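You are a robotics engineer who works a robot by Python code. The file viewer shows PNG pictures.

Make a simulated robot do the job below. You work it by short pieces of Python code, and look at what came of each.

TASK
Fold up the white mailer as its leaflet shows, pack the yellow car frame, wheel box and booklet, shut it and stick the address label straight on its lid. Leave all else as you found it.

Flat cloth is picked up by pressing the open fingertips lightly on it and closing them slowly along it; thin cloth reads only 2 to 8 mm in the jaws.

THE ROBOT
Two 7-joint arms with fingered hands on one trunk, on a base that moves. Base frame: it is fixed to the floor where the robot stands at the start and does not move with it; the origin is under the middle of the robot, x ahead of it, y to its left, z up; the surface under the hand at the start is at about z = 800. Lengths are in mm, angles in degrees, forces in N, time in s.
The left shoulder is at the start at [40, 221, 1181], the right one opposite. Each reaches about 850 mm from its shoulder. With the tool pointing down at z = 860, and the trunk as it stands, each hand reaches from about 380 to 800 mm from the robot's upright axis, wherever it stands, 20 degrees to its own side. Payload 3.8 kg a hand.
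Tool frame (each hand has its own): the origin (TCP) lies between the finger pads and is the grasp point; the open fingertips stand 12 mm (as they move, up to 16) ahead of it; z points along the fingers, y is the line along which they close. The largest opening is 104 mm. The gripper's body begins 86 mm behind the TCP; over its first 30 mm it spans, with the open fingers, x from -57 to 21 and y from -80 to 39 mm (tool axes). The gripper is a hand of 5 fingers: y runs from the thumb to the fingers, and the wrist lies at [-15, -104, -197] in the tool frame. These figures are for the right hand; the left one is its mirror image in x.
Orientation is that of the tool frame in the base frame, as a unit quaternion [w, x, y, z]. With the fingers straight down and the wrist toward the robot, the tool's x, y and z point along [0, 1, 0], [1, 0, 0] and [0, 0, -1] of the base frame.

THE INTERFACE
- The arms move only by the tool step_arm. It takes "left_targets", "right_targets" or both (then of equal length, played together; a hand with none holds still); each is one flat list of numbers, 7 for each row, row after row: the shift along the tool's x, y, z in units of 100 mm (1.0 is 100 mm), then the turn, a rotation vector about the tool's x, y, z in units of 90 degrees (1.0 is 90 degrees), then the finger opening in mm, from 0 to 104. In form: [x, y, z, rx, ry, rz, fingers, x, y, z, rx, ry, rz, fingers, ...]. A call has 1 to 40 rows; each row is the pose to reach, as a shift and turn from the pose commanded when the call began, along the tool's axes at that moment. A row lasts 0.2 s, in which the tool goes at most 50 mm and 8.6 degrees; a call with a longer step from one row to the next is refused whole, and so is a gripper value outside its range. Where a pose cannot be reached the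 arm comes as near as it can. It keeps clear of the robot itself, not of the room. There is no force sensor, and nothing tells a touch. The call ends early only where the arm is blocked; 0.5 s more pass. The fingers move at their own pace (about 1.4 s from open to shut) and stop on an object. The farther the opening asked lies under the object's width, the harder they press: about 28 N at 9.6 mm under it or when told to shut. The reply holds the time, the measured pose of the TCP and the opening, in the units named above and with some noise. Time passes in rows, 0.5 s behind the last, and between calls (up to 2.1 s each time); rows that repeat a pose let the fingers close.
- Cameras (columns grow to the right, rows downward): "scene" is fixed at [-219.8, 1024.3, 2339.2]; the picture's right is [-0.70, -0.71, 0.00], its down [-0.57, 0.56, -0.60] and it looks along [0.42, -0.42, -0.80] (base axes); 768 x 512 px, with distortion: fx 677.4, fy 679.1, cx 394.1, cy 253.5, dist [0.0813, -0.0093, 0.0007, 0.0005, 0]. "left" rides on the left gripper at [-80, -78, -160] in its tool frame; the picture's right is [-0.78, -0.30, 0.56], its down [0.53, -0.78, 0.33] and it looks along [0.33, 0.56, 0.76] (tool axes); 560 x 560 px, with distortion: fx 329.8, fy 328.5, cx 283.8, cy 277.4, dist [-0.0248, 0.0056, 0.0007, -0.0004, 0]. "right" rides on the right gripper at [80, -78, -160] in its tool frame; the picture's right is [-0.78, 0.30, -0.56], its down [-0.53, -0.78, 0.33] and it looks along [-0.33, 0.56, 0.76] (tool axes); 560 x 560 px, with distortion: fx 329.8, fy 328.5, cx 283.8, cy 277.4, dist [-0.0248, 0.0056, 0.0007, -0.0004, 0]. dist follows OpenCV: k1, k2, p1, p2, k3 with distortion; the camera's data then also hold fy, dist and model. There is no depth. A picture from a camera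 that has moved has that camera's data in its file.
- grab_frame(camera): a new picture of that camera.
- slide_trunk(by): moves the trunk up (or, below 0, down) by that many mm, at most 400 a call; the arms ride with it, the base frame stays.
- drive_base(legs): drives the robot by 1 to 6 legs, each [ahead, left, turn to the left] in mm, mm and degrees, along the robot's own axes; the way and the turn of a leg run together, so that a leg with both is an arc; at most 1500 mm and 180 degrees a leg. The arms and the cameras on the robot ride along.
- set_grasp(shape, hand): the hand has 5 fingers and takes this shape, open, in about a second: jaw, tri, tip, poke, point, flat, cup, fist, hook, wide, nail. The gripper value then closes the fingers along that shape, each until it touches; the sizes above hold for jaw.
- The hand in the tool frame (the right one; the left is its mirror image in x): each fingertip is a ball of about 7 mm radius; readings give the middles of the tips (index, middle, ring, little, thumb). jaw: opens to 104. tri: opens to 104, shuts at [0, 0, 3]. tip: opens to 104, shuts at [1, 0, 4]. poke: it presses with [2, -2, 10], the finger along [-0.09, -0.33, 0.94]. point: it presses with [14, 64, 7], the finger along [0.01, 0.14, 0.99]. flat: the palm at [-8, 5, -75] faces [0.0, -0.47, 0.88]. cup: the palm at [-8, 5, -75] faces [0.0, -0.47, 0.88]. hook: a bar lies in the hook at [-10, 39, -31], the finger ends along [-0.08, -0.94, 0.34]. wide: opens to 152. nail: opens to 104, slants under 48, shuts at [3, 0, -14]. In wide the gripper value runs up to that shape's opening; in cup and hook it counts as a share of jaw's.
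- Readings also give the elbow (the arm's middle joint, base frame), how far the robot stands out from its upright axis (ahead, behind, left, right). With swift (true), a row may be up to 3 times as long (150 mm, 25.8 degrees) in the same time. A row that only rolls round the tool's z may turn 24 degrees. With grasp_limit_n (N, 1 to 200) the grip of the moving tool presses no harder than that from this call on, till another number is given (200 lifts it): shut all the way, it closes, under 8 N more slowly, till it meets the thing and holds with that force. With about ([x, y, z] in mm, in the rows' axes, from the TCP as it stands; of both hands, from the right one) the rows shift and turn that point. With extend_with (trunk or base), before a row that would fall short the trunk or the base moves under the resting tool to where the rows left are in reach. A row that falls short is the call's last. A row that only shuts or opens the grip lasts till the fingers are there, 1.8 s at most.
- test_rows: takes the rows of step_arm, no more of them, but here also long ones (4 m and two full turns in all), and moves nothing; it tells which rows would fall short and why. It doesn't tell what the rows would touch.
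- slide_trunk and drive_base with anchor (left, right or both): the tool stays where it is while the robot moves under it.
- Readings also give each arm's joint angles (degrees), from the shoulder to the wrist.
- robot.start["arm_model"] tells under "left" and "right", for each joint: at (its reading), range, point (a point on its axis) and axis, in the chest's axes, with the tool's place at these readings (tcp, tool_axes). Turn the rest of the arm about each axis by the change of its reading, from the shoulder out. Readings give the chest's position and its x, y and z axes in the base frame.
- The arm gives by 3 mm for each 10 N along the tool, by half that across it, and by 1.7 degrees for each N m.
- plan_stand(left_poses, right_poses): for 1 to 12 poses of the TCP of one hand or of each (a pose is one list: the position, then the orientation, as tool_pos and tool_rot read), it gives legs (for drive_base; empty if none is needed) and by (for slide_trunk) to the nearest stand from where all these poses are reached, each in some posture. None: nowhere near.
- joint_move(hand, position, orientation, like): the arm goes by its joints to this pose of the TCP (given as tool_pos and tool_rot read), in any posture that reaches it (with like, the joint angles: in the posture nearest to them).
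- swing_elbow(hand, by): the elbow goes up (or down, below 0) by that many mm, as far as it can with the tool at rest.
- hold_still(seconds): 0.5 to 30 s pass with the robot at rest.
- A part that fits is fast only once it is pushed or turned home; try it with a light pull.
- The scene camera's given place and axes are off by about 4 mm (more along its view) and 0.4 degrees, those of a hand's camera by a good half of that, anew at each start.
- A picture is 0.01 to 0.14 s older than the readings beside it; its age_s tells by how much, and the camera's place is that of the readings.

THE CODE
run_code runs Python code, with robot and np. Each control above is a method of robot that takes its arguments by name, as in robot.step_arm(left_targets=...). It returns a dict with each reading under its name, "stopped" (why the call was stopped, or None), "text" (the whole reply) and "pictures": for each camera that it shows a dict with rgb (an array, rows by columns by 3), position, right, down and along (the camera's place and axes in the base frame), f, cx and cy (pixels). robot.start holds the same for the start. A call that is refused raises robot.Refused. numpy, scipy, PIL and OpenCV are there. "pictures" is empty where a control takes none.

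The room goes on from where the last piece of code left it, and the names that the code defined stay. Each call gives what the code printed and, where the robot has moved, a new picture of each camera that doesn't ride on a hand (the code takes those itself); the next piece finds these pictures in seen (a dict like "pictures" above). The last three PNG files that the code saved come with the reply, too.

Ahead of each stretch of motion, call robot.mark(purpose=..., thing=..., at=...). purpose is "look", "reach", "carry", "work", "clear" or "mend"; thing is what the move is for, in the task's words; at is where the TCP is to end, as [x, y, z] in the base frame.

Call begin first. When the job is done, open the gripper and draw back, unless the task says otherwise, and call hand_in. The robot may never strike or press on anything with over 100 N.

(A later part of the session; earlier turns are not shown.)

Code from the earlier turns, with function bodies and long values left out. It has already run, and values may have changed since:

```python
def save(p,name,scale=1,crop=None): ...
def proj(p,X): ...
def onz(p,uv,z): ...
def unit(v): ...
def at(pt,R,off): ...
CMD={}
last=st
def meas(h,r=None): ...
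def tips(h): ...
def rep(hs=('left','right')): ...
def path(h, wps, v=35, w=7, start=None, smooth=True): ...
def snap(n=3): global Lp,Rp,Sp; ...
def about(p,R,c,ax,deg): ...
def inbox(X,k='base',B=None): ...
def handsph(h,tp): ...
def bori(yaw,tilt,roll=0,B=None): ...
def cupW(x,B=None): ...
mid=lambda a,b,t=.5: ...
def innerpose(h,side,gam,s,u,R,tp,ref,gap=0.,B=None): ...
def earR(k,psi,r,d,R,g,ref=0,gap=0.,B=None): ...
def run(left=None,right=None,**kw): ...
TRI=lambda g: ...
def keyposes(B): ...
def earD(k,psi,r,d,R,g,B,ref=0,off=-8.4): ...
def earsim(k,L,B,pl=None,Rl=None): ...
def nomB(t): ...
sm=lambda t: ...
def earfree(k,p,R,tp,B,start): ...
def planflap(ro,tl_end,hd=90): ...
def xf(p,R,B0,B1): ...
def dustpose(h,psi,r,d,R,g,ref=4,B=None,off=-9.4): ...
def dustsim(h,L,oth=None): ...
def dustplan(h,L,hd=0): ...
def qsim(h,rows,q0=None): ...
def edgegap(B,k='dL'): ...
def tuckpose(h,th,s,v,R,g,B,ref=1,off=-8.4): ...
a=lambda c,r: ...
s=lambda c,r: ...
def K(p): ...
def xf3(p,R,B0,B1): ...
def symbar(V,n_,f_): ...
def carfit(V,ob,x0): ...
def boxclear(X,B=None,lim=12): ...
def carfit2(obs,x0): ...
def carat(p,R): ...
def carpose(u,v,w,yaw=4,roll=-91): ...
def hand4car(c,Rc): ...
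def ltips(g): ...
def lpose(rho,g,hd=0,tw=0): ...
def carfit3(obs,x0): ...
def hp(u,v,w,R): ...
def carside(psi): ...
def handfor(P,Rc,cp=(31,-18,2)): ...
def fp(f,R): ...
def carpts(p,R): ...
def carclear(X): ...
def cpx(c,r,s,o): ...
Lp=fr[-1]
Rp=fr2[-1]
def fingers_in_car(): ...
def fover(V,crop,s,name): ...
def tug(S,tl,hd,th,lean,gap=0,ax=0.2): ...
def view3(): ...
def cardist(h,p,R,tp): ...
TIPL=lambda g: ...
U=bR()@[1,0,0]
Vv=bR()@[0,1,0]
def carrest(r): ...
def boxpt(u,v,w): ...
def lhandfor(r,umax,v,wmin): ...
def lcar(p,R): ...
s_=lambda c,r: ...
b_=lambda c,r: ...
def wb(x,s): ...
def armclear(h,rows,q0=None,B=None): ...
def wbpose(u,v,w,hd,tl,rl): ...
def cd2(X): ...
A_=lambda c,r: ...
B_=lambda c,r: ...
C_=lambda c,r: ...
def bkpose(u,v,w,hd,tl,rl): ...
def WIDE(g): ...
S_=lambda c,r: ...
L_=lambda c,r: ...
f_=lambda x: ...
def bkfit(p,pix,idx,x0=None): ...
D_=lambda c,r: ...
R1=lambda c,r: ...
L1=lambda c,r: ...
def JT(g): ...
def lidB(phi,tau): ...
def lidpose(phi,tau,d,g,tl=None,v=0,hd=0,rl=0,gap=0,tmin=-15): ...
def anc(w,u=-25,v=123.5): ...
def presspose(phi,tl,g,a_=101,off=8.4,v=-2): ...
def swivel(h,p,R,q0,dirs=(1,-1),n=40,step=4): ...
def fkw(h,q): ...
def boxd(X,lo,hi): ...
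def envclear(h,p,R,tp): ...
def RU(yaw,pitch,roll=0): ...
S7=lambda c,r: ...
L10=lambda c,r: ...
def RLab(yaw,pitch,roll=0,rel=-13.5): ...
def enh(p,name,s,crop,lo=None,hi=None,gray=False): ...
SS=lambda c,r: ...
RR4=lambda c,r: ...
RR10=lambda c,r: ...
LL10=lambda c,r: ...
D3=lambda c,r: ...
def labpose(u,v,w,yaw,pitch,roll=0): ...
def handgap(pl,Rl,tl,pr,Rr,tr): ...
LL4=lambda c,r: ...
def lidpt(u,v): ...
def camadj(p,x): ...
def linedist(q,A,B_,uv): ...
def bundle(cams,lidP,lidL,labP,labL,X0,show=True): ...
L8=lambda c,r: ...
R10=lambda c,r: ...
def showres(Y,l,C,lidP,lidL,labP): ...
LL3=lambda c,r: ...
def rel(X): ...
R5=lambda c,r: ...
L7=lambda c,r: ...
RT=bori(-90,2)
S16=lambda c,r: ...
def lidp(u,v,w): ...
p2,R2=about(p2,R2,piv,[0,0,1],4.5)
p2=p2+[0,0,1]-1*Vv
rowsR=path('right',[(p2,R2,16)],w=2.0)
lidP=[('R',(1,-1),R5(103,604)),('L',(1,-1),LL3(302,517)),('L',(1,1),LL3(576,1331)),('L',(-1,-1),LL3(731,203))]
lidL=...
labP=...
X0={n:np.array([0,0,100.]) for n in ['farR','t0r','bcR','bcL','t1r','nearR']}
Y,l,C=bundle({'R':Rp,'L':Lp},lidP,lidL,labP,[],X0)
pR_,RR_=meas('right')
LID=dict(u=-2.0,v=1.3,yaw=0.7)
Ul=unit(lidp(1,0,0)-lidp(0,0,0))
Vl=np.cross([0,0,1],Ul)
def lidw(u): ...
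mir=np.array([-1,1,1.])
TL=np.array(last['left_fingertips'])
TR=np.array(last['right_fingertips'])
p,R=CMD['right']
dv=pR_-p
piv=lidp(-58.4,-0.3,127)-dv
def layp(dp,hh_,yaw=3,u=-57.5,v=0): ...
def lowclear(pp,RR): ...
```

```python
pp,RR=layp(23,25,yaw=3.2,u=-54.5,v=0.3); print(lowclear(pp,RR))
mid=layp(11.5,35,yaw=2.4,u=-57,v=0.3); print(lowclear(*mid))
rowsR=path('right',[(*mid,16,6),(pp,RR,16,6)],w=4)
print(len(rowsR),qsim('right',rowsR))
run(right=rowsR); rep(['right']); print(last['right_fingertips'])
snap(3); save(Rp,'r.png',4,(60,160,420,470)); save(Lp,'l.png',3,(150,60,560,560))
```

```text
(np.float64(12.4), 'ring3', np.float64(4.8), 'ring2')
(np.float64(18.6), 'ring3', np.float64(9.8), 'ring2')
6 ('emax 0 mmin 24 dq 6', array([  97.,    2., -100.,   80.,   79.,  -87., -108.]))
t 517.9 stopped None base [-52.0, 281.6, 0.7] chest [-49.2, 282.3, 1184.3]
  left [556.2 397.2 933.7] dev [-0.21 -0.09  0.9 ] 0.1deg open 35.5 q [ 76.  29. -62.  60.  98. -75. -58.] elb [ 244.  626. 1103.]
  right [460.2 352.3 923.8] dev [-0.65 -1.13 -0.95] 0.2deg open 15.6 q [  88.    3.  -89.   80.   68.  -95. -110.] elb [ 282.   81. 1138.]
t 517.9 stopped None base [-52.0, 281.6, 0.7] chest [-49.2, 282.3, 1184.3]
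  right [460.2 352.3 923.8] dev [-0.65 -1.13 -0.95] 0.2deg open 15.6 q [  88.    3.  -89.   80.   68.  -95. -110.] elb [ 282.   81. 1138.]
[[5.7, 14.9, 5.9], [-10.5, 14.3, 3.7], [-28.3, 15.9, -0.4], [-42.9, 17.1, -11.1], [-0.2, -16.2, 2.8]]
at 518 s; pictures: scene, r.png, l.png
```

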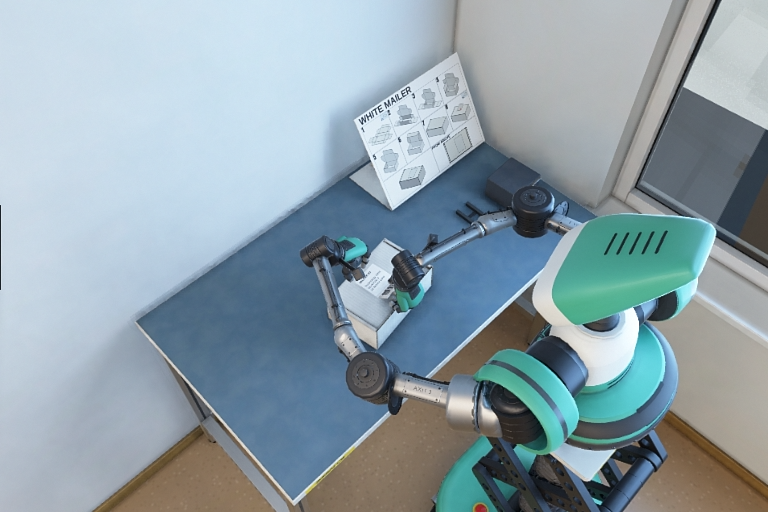

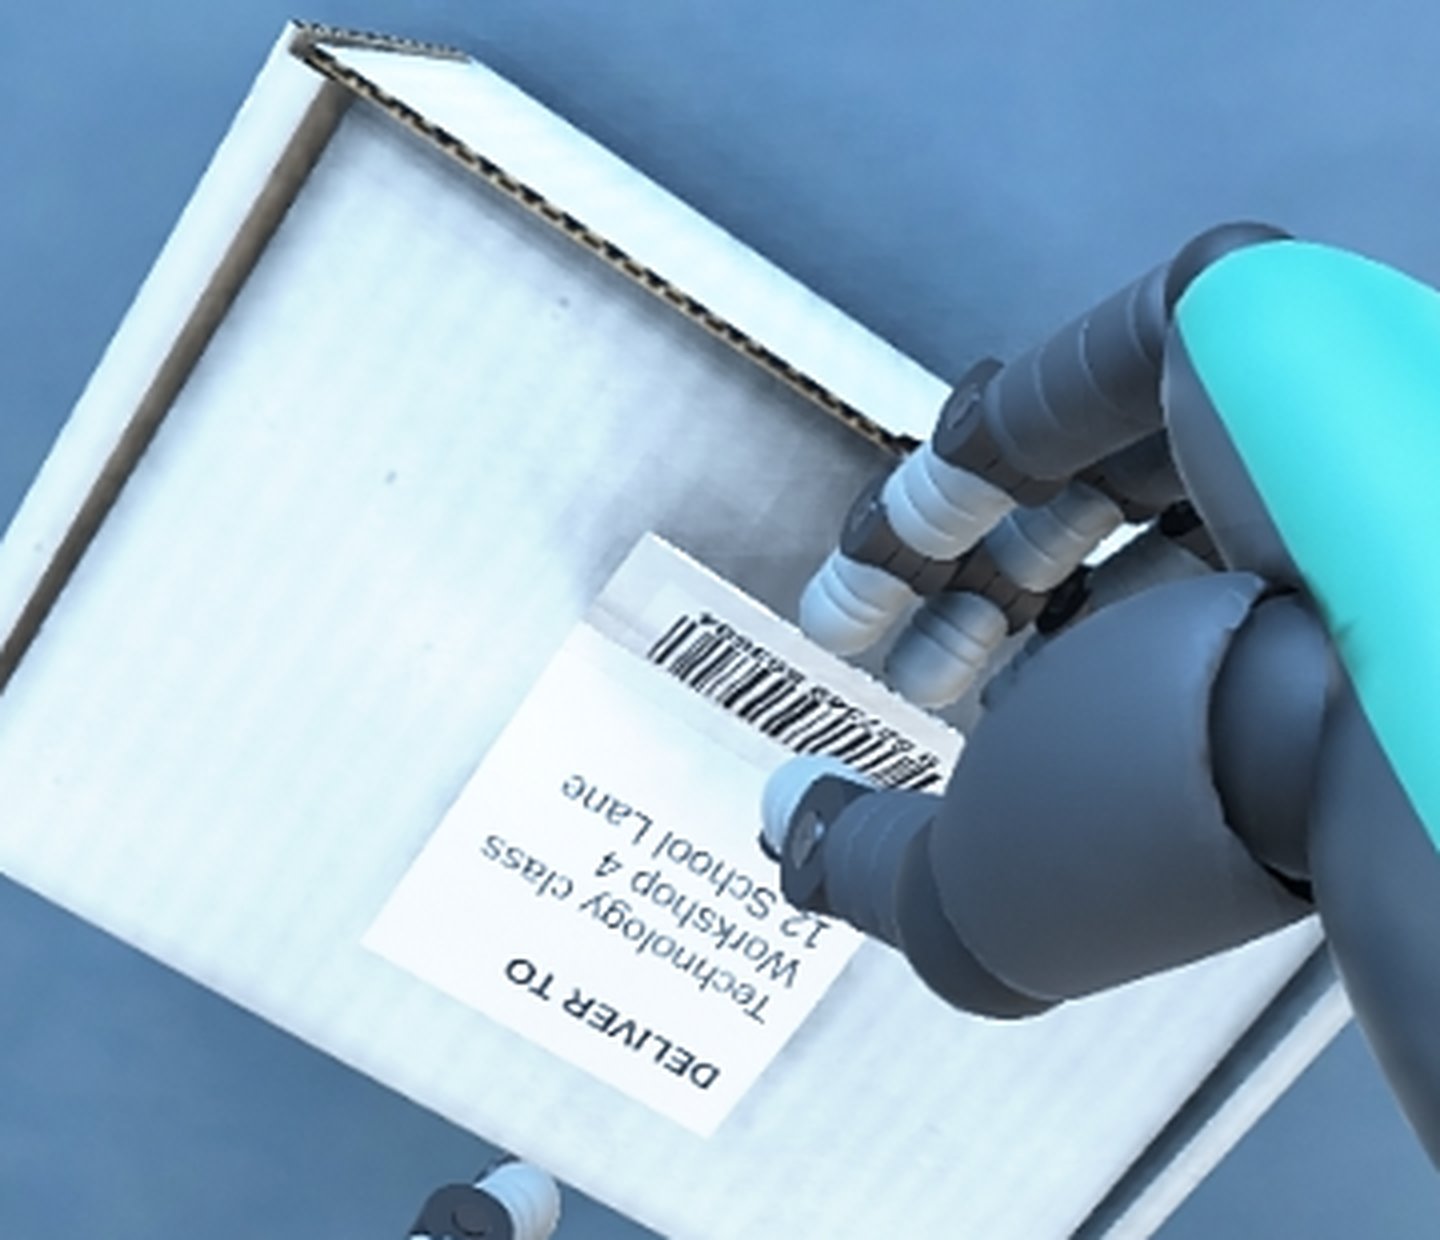

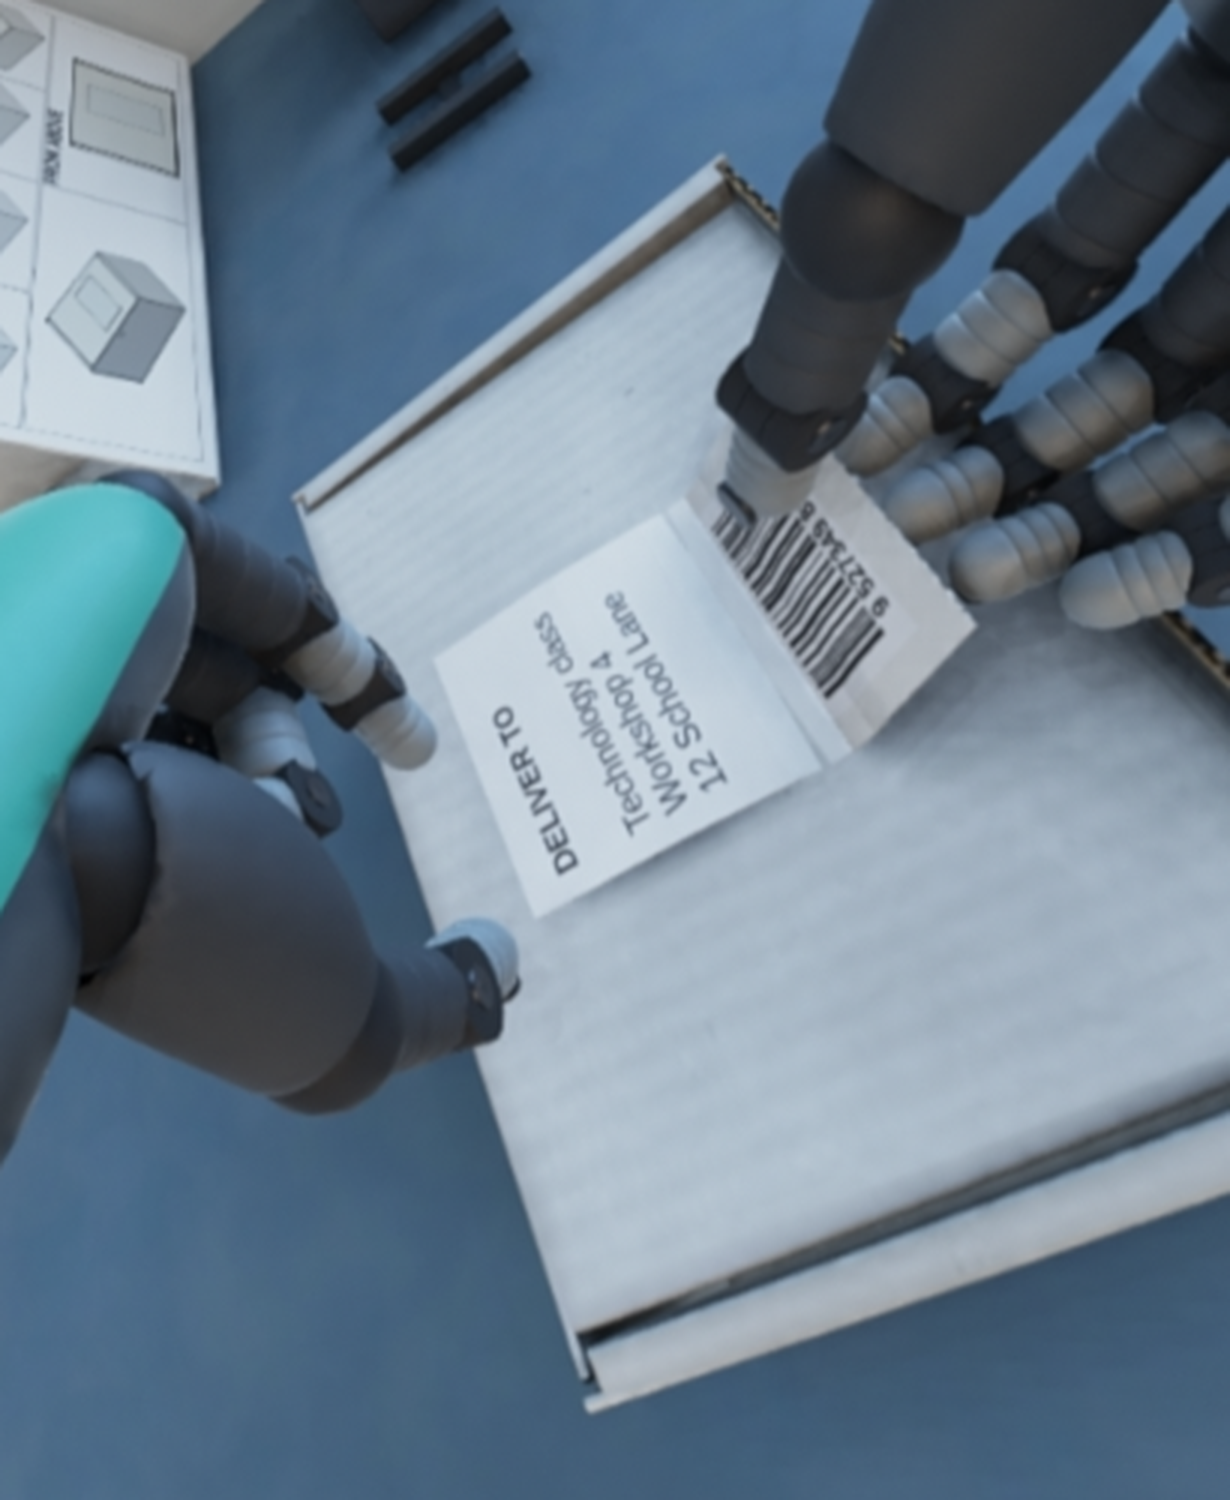

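```python
import inspect
snap(4)
enh(Lp,'L.png',3,(150,60,520,540),lo=0,hi=255)
enh(Rp,'R.png',4,(60,160,360,500),lo=0,hi=255)
print(Lp['position'],Rp['position'])
c=proj(Sp,lidp(0,0,88))[0];print(c)
x0,y0=int(c[0])-70,int(c[1])-60
enh(Sp,'S.png',7,(x0,y0,x0+140,y0+120),lo=0,hi=255)
```

```text
[ 463.03  466.29 1090.59] [ 399.58  297.6  1102.17]
[379.39 282.28]
at 518 s; pictures: L.png, R.png, S.png
```

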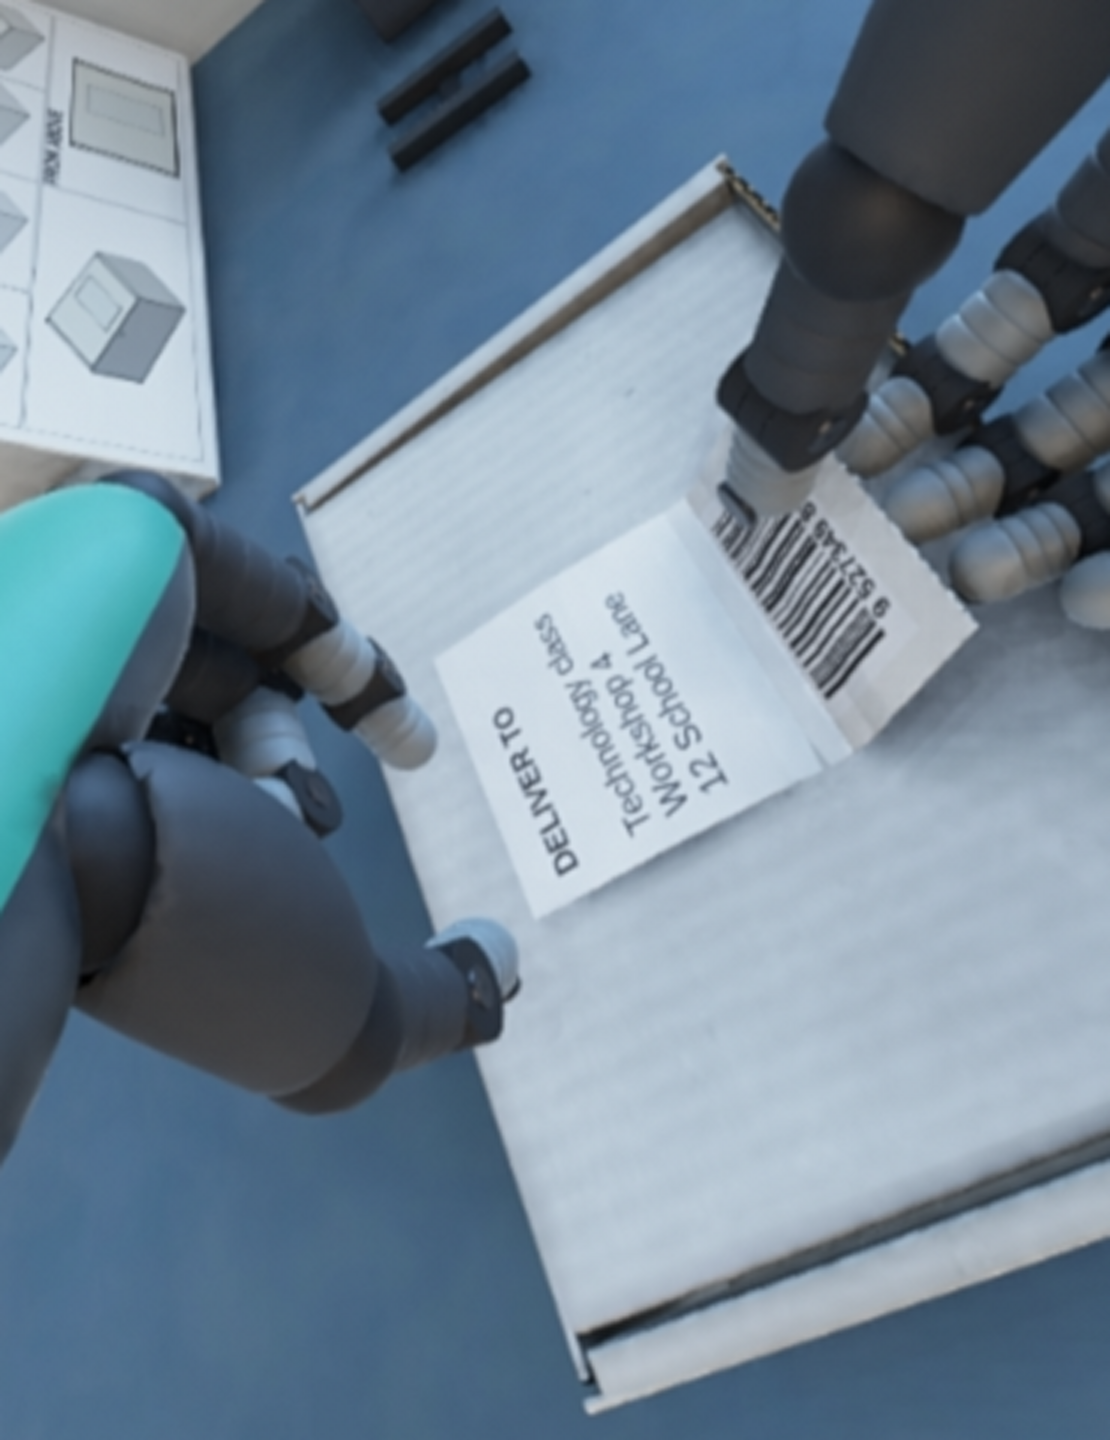

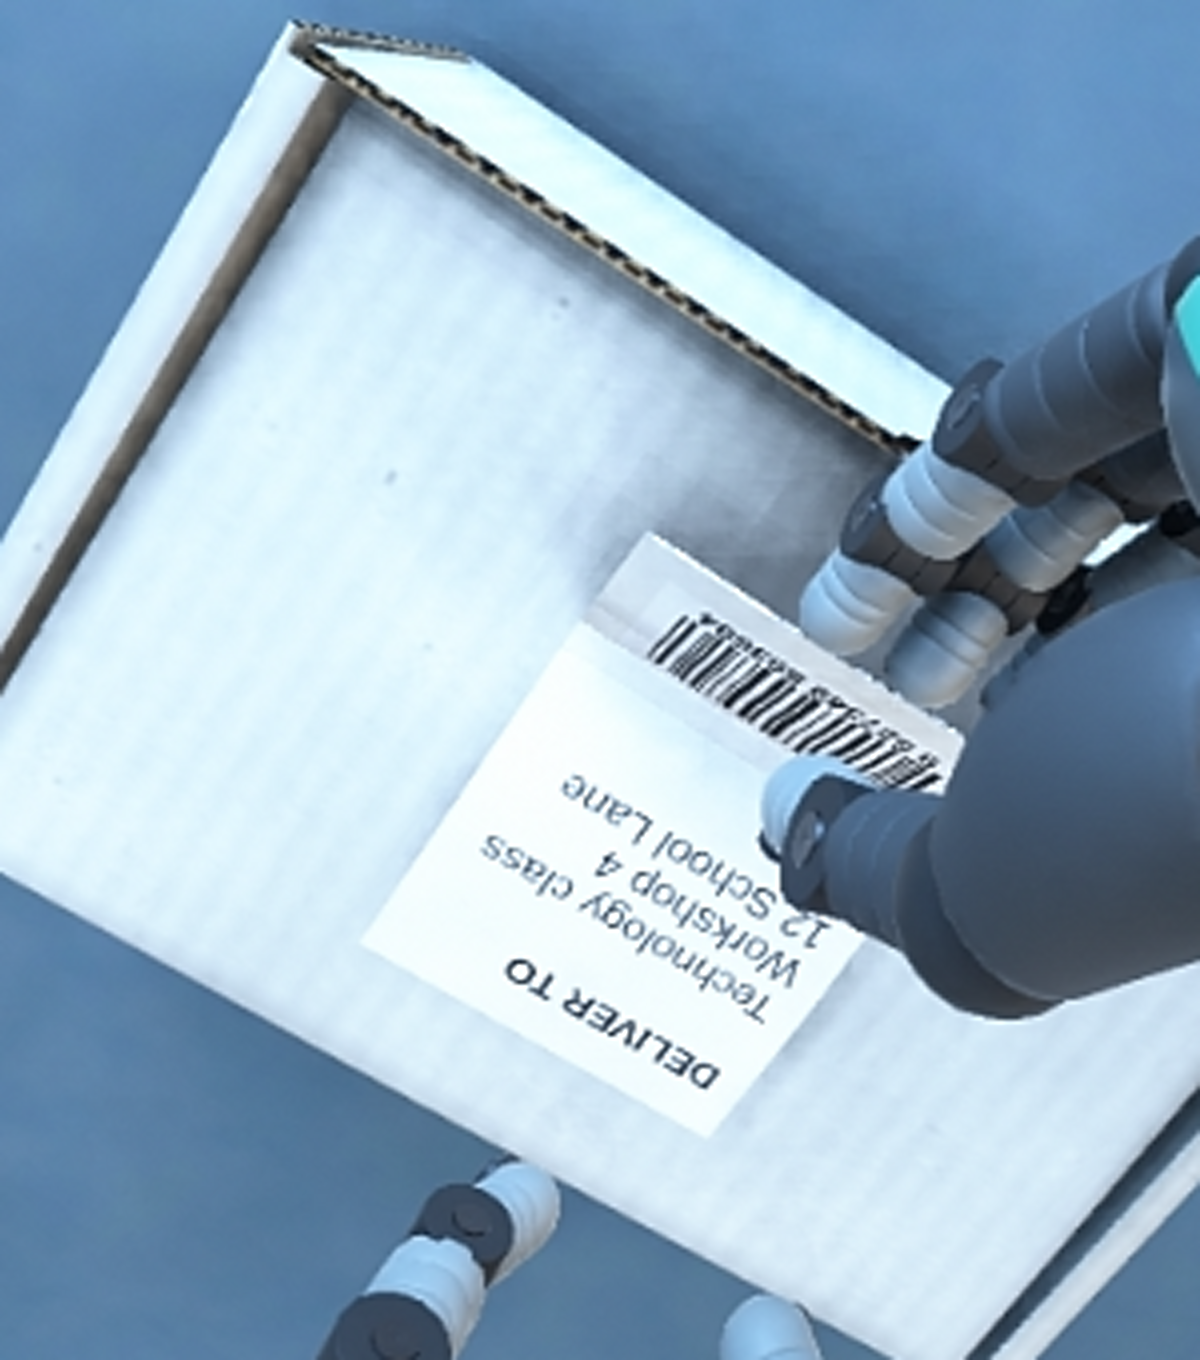

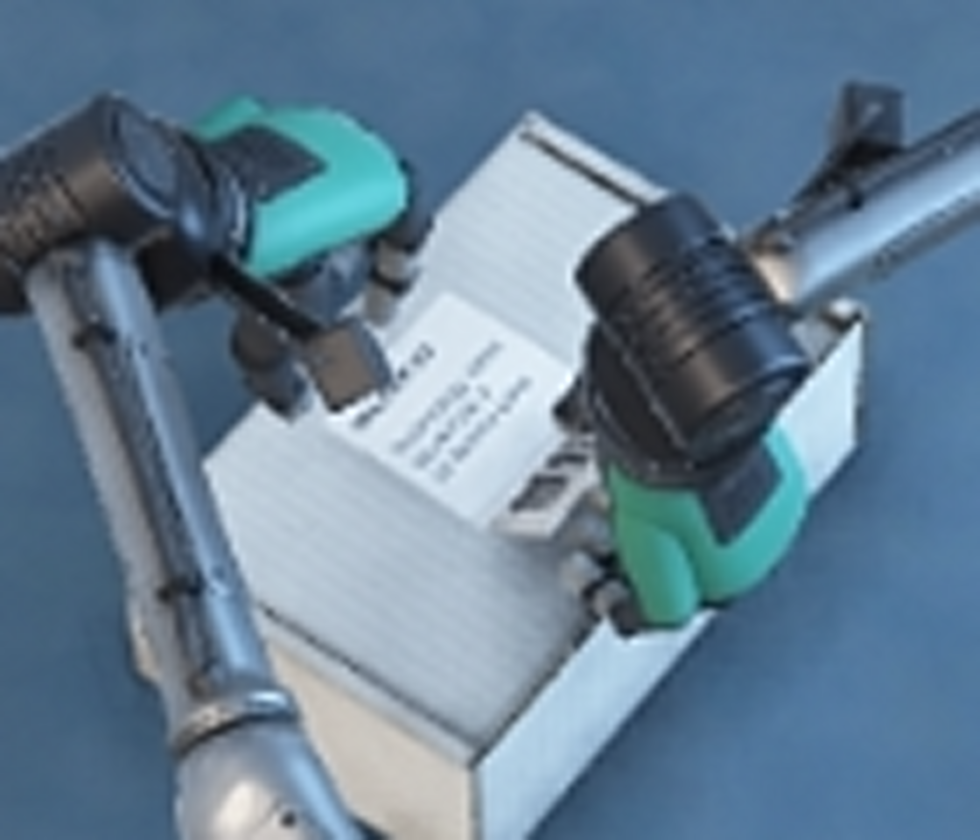

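```python
R4=lambda c,r: cpx(c,r,4,(60,160))
cams={'L':Lp,'R':Rp}
lidP=[('L',(1,-1),LL3(302,517)),('L',(1,1),LL3(576,1331)),('L',(-1,-1),LL3(731,203)),('R',(-1,-1),R4(352,100))]
lidL=[('R',(1,-1),(1,1),R4(0,872)),('R',(1,-1),(1,1),R4(440,1121)),('R',(1,-1),(1,1),R4(860,1358)),('R',(1,-1),(-1,-1),R4(0,692)),('R',(1,1),(-1,1),R4(1198,1087)),('R',(1,1),(-1,1),R4(967,1357)),('L',(1,1),(-1,1),LL3(1108,1130))]
labP=[('L','fR',LL3(433,658)),('L','fL',LL3(536,917)),('R','fR',R4(360,942)),('R','fL',R4(710,1137)),('L','kR',LL3(686,496)),('R','kR',R4(581,619)),('L','kL',LL3(850,748)),('L','nL',LL3(976,625)),('R','nR',R4(650,531))]
X0={'fR':np.array([52,-38,89.]),'fL':np.array([52,38,89.]),'kR':np.array([-25,-38,88.]),'kL':np.array([-25,38,88.]),'nL':np.array([-55,38,110.]),'nR':np.array([-55,-38,110.])}
Y,l,C=bundle(cams,lidP,lidL,labP,[],X0)
for k,pts in (('L',[LL3(433,658),LL3(536,917),LL3(686,496),LL3(850,748)]),('R',[R4(360,942),R4(710,1137),R4(581,619)])):
    for uv in pts:
        print(k,[rel(onz(C[k],uv,801.3+z)[0]) for z in (86.5,89)])
```

```text
lid [ -0.6   1.3   0.4 153.7 225.7   6.8] maxres 2.0
fR rel. lid centre [ 52.5 -36.7  88.7]
fL rel. lid centre [52.2 39.3 89.1]
kR rel. lid centre [-23.6 -36.7  84.9]
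kL rel. lid centre [-22.5  39.3  87.1]
nL rel. lid centre [-51.9  39.2 108.8]
nR rel. lid centre [-53.4 -36.3 110.5]
L [array([ 53.9, -38.8,  86.5]), array([ 52.8, -36.9,  89. ])]
L [array([53.9, 37.9, 86.5]), array([52.9, 38.9, 89. ])]
L [array([-23.5, -35.6,  86.5]), array([-23.6, -33.7,  89. ])]
L [array([-22.5,  39.1,  86.5]), array([-22.5,  40. ,  89. ])]
R [array([ 54. , -36.5,  86.5]), array([ 51.9, -36.6,  89. ])]
R [array([53.5, 40.5, 86.5]), array([51.4, 39.6, 89. ])]
R [array([-24.4, -36.7,  86.5]), array([-25.5, -36.8,  89. ])]
at 518 s; pictures: none, as the robot has not moved
```

```python
print('cur',lowclear(*layp(23,25,yaw=3.2,u=-54.5,v=0.3)), layp(23,25,yaw=3.2,u=-54.5,v=0.3)[0], CMD['right'][0])
for dp,hh in ((23,25),(23,26),(25,25),(25,24),(27,23),(30,20),(33,17),(36,14)):
    pp,RR=layp(dp,hh,yaw=3.2,u=-49.5,v=-0.7)
    print(dp,hh,lowclear(pp,RR),pp)
print(dv,piv, TR, TL)
```

```text
cur (np.float64(12.4), 'ring3', np.float64(4.8), 'ring2') [460.85 353.43 924.75] [460.85 353.43 924.75]
23 25 (np.float64(10.4), 'ring2', np.float64(6.0), 'ring2') [465.95 353.29 924.93]
23 26 (np.float64(11.4), 'ring2', np.float64(6.9), 'ring2') [465.95 353.29 925.93]
25 25 (np.float64(11.3), 'ring2', np.float64(6.7), 'ring2') [466.41 353.37 924.83]
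25 24 (np.float64(10.3), 'ring2', np.float64(5.7), 'ring2') [466.41 353.37 923.83]
27 23 (np.float64(10.2), 'ring2', np.float64(5.5), 'ring2') [466.87 353.45 922.72]
30 20 (np.float64(8.5), 'ring2', np.float64(3.9), 'ring2') [467.56 353.57 919.53]
33 17 (np.float64(6.9), 'ring2', np.float64(2.3), 'ring2') [468.23 353.69 916.3 ]
36 14 (np.float64(5.2), 'ring2', np.float64(0.7), 'ring2') [468.89 353.8  913.03]
[-2.25 -0.42 -0.22] [455.19 348.96 928.52] [[  6.   16.    3.4]
 [-10.5  14.3   3.7]
 [-28.3  15.9  -0.4]
 [-42.9  17.1 -11.1]
 [ -0.2 -16.2   2.8]] [[  0.2  23.6   4.5]
 [  8.6  -3.5 -47.2]
 [ 25.3  -7.4 -54.8]
 [ 35.6  -7.6 -62.1]
 [  1.3 -25.3   2.9]]
at 518 s; pictures: none, as the robot has not moved
```

```python
pp,RR=layp(24,24.6,yaw=3.1,u=-49.5,v=-0.6); print(lowclear(pp,RR))
robot.mark(purpose='carry',thing='address label',at=list(pp))
rowsR=path('right',[(pp,RR,16,1.8)],w=2)
rowsL=path('left',[(lidp(46,8,118),RT,34,10)])
print(len(rowsR),len(rowsL))
run(left=rowsL,right=rowsR)
snap(3); save(Rp,'r.png',4,(60,160,420,520)); save(Lp,'l.png',3,(150,60,560,560))
```

```text
(np.float64(10.5), 'ring2', np.float64(5.9), 'ring2')
3 3
t 519.2 stopped None base [-52.0, 281.6, 0.7] chest [-49.6, 282.3, 1184.4]
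  left [555.1 375.1 919.5] dev [0.71 0.56 0.2 ] 0.1deg open 35.5 q [ 75.  26. -62.  60.  97. -72. -57.] elb [ 248.  615. 1098.]
  right [465.4 353.8 924.6] dev [-0.77  0.36  0.12] 0.3deg open 17.2 q [  88.    2.  -89.   78.   68.  -95. -112.] elb [ 282.   84. 1138.]
at 519 s; pictures: scene, r.png, l.png
```

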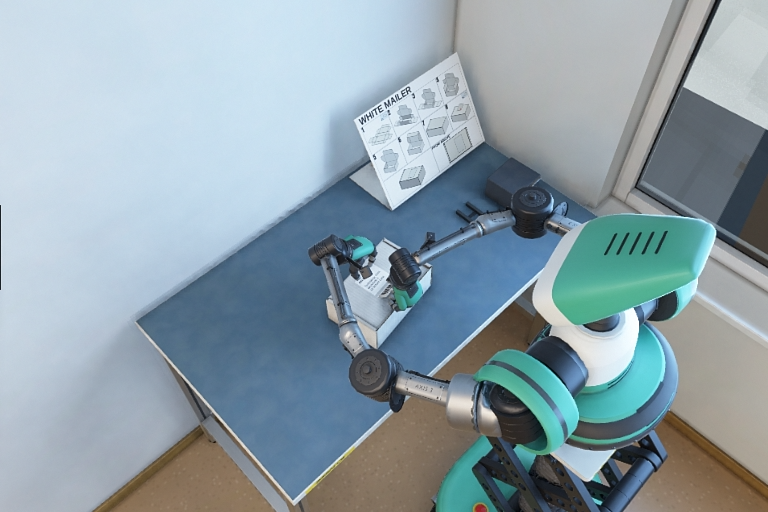

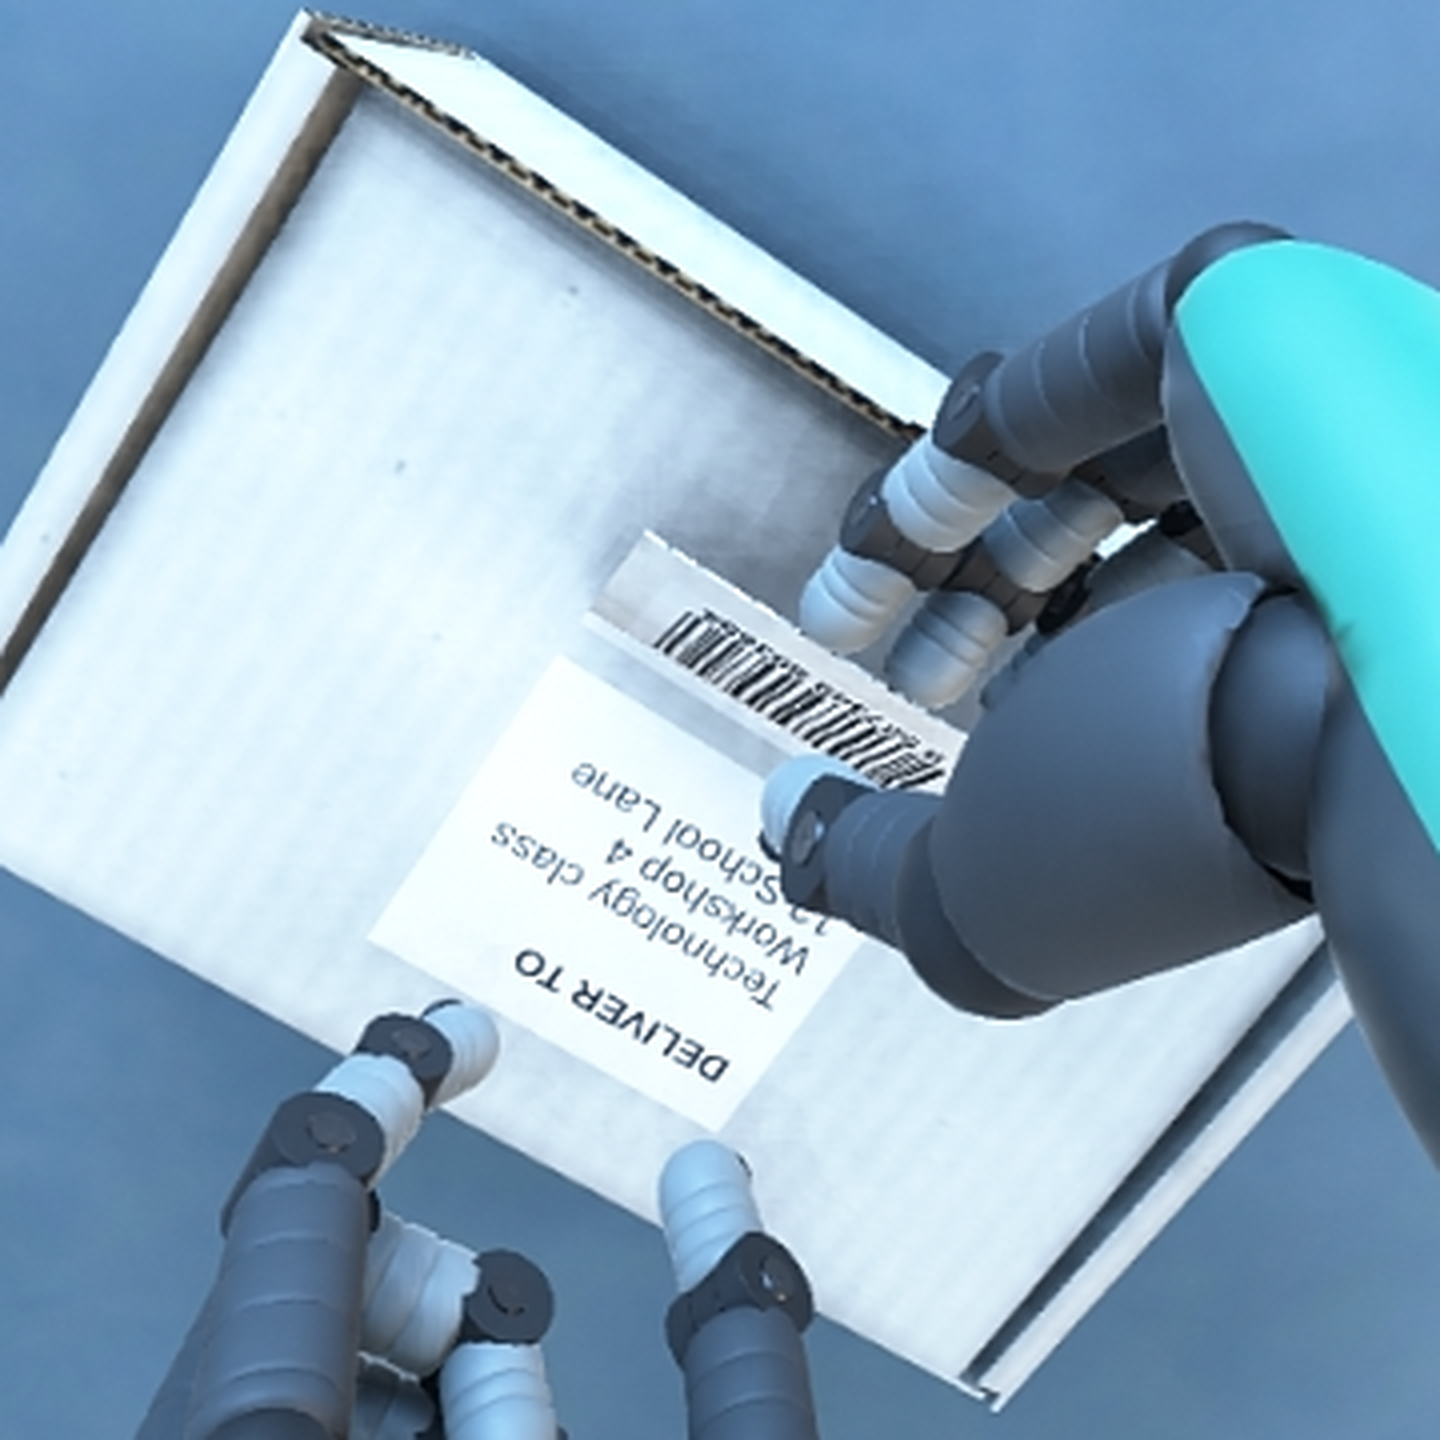

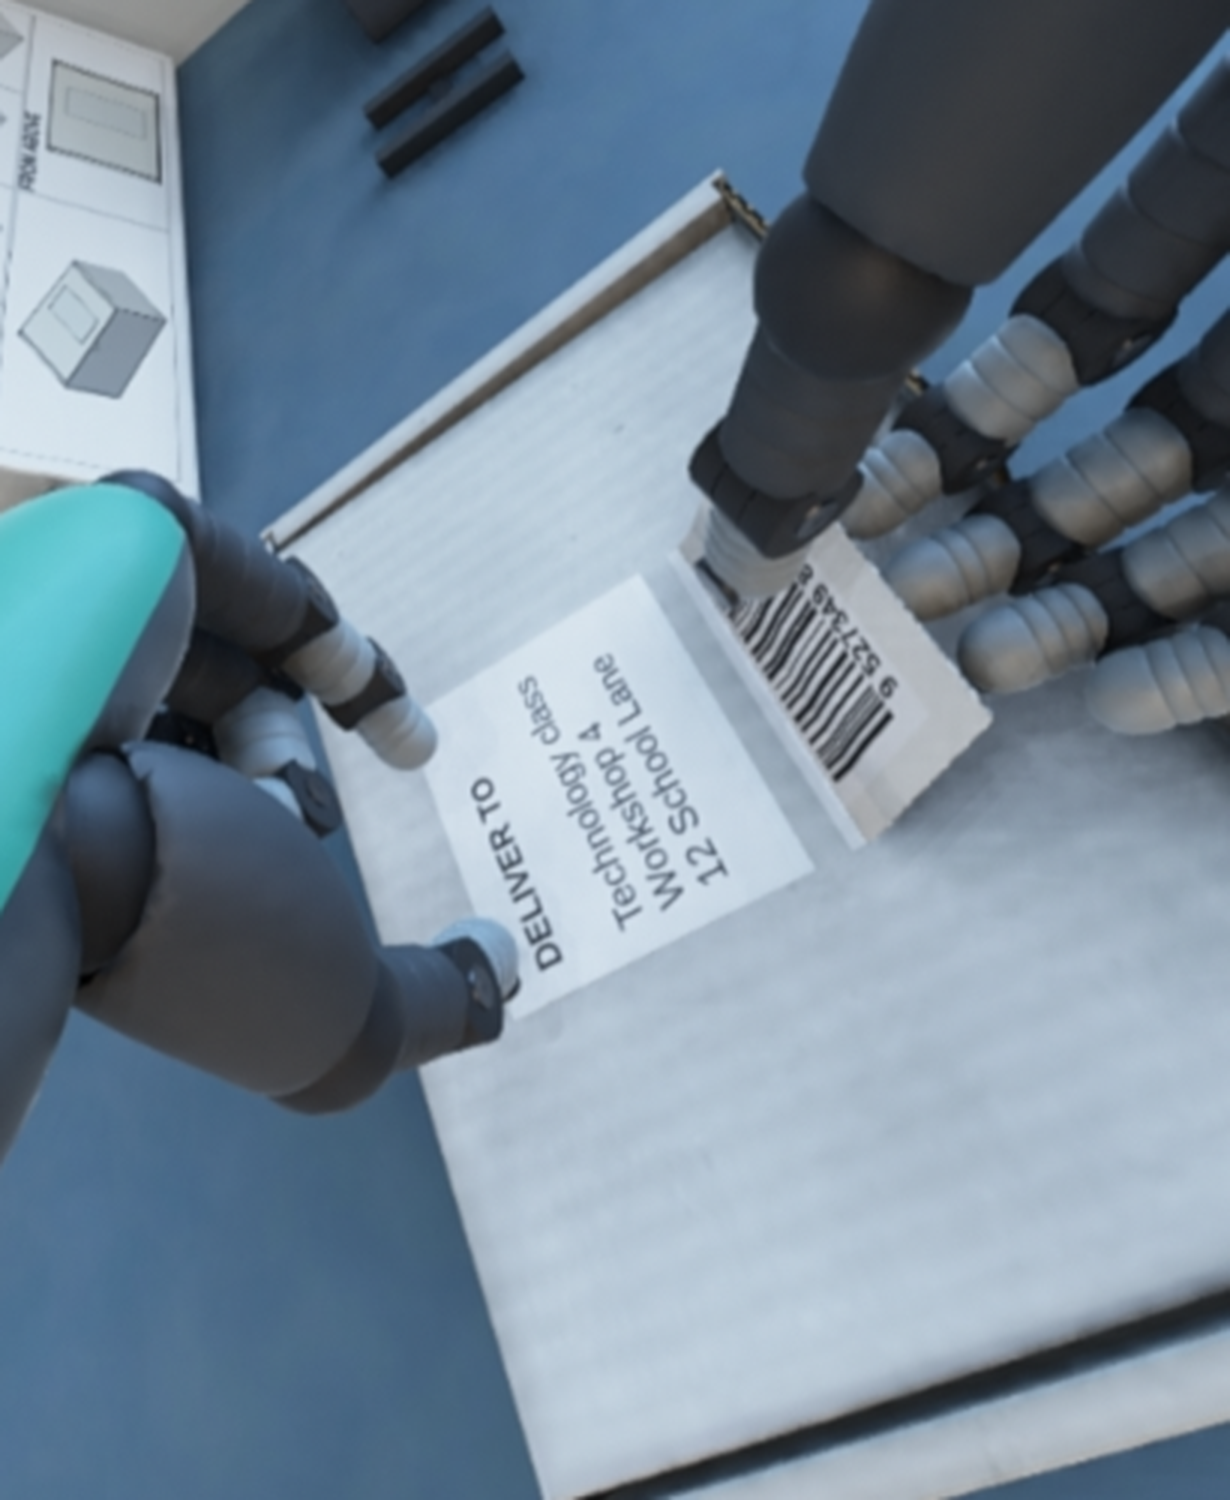

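```python
RD=bori(-90,2,-20)
def dab(u,v,h,Rl=None):
    Rl=RD if Rl is None else Rl
    return at(lidp(u,v,lidw(u)+7+h),Rl,[0.7,-0.85,3.7]),Rl
pp,RR=layp(23,25,yaw=3.2,u=-55,v=0.3)
for u in (38,5,-10):
    pl,Rl=dab(u,1.3,-4);S,N=handsph('left',TL*mir);X=S[:,:3]@Rl.T+pl;d=X[:,2]-S[:,3]-801.3-87;k=[i for i in np.argsort(d) if N[i] not in('index3','thumb3')][0]
    print(u,handgap(pl,Rl,TL*mir,pp,RR,TR),N[k],d[k].round(),[inbox(pl+Rl@TL[i]).round(1) for i in (0,4)])
robot.mark(purpose='work',thing='address label',at=list(dab(38,1.3,-4)[0]))
rowsR=path('right',[(pp,RR,16,2)],w=2)
rowsL=path('left',[(*dab(38,1.3,7),34,10),(*dab(38,1.3,-4),34,4)],w=6)
rowsL+=[rowsL[-1]]
print(len(rowsR),len(rowsL),qsim('left',rowsL))
run(left=rowsL,right=rowsR,pad=True)
print([inbox(x).round(1) for x in tips('left')[[0,4]]])
snap(3); save(Rp,'r.png',4,(60,160,420,520)); save(Lp,'l.png',3,(150,60,560,560))
```

```text
38 (73, 'middle2', 'thumb3') index2 10.0 [array([ 35.5, -21.4,  91.2]), array([36.5, 27.5, 90.8])]
5 (41, 'middle2', 'thumb3') index2 9.0 [array([  2.5, -21.8,  90.1]), array([ 3.5, 27.1, 89.6])]
-10 (27, 'middle2', 'thumb3') index2 9.0 [array([-12.5, -22. ,  89.5]), array([-11.5,  26.9,  89. ])]
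3 8 ('emax 10 mmin 3 dq 21', array([ 84.,   2., -61.,   9., 102., -90., -71.]))
t 520.8 stopped None base [-52.0, 281.7, 0.7] chest [-49.3, 282.3, 1185.0]
  left [546.  368.4 905. ] dev [-2.38  2.44  8.95] 1.1deg open 35.5 q [ 86.   1. -63.   5. 104. -90. -73.] elb [ 280.  485. 1146.]
  right [461.1 355.  925.4] dev [0.74 1.66 0.67] 0.3deg open 16.4 q [  88.    2.  -89.   80.   68.  -95. -110.] elb [ 284.   81. 1137.]
[array([ 33.7, -18.6, 100.1]), array([34.6, 30.3, 99.7])]
at 521 s; pictures: scene, r.png, l.png
```

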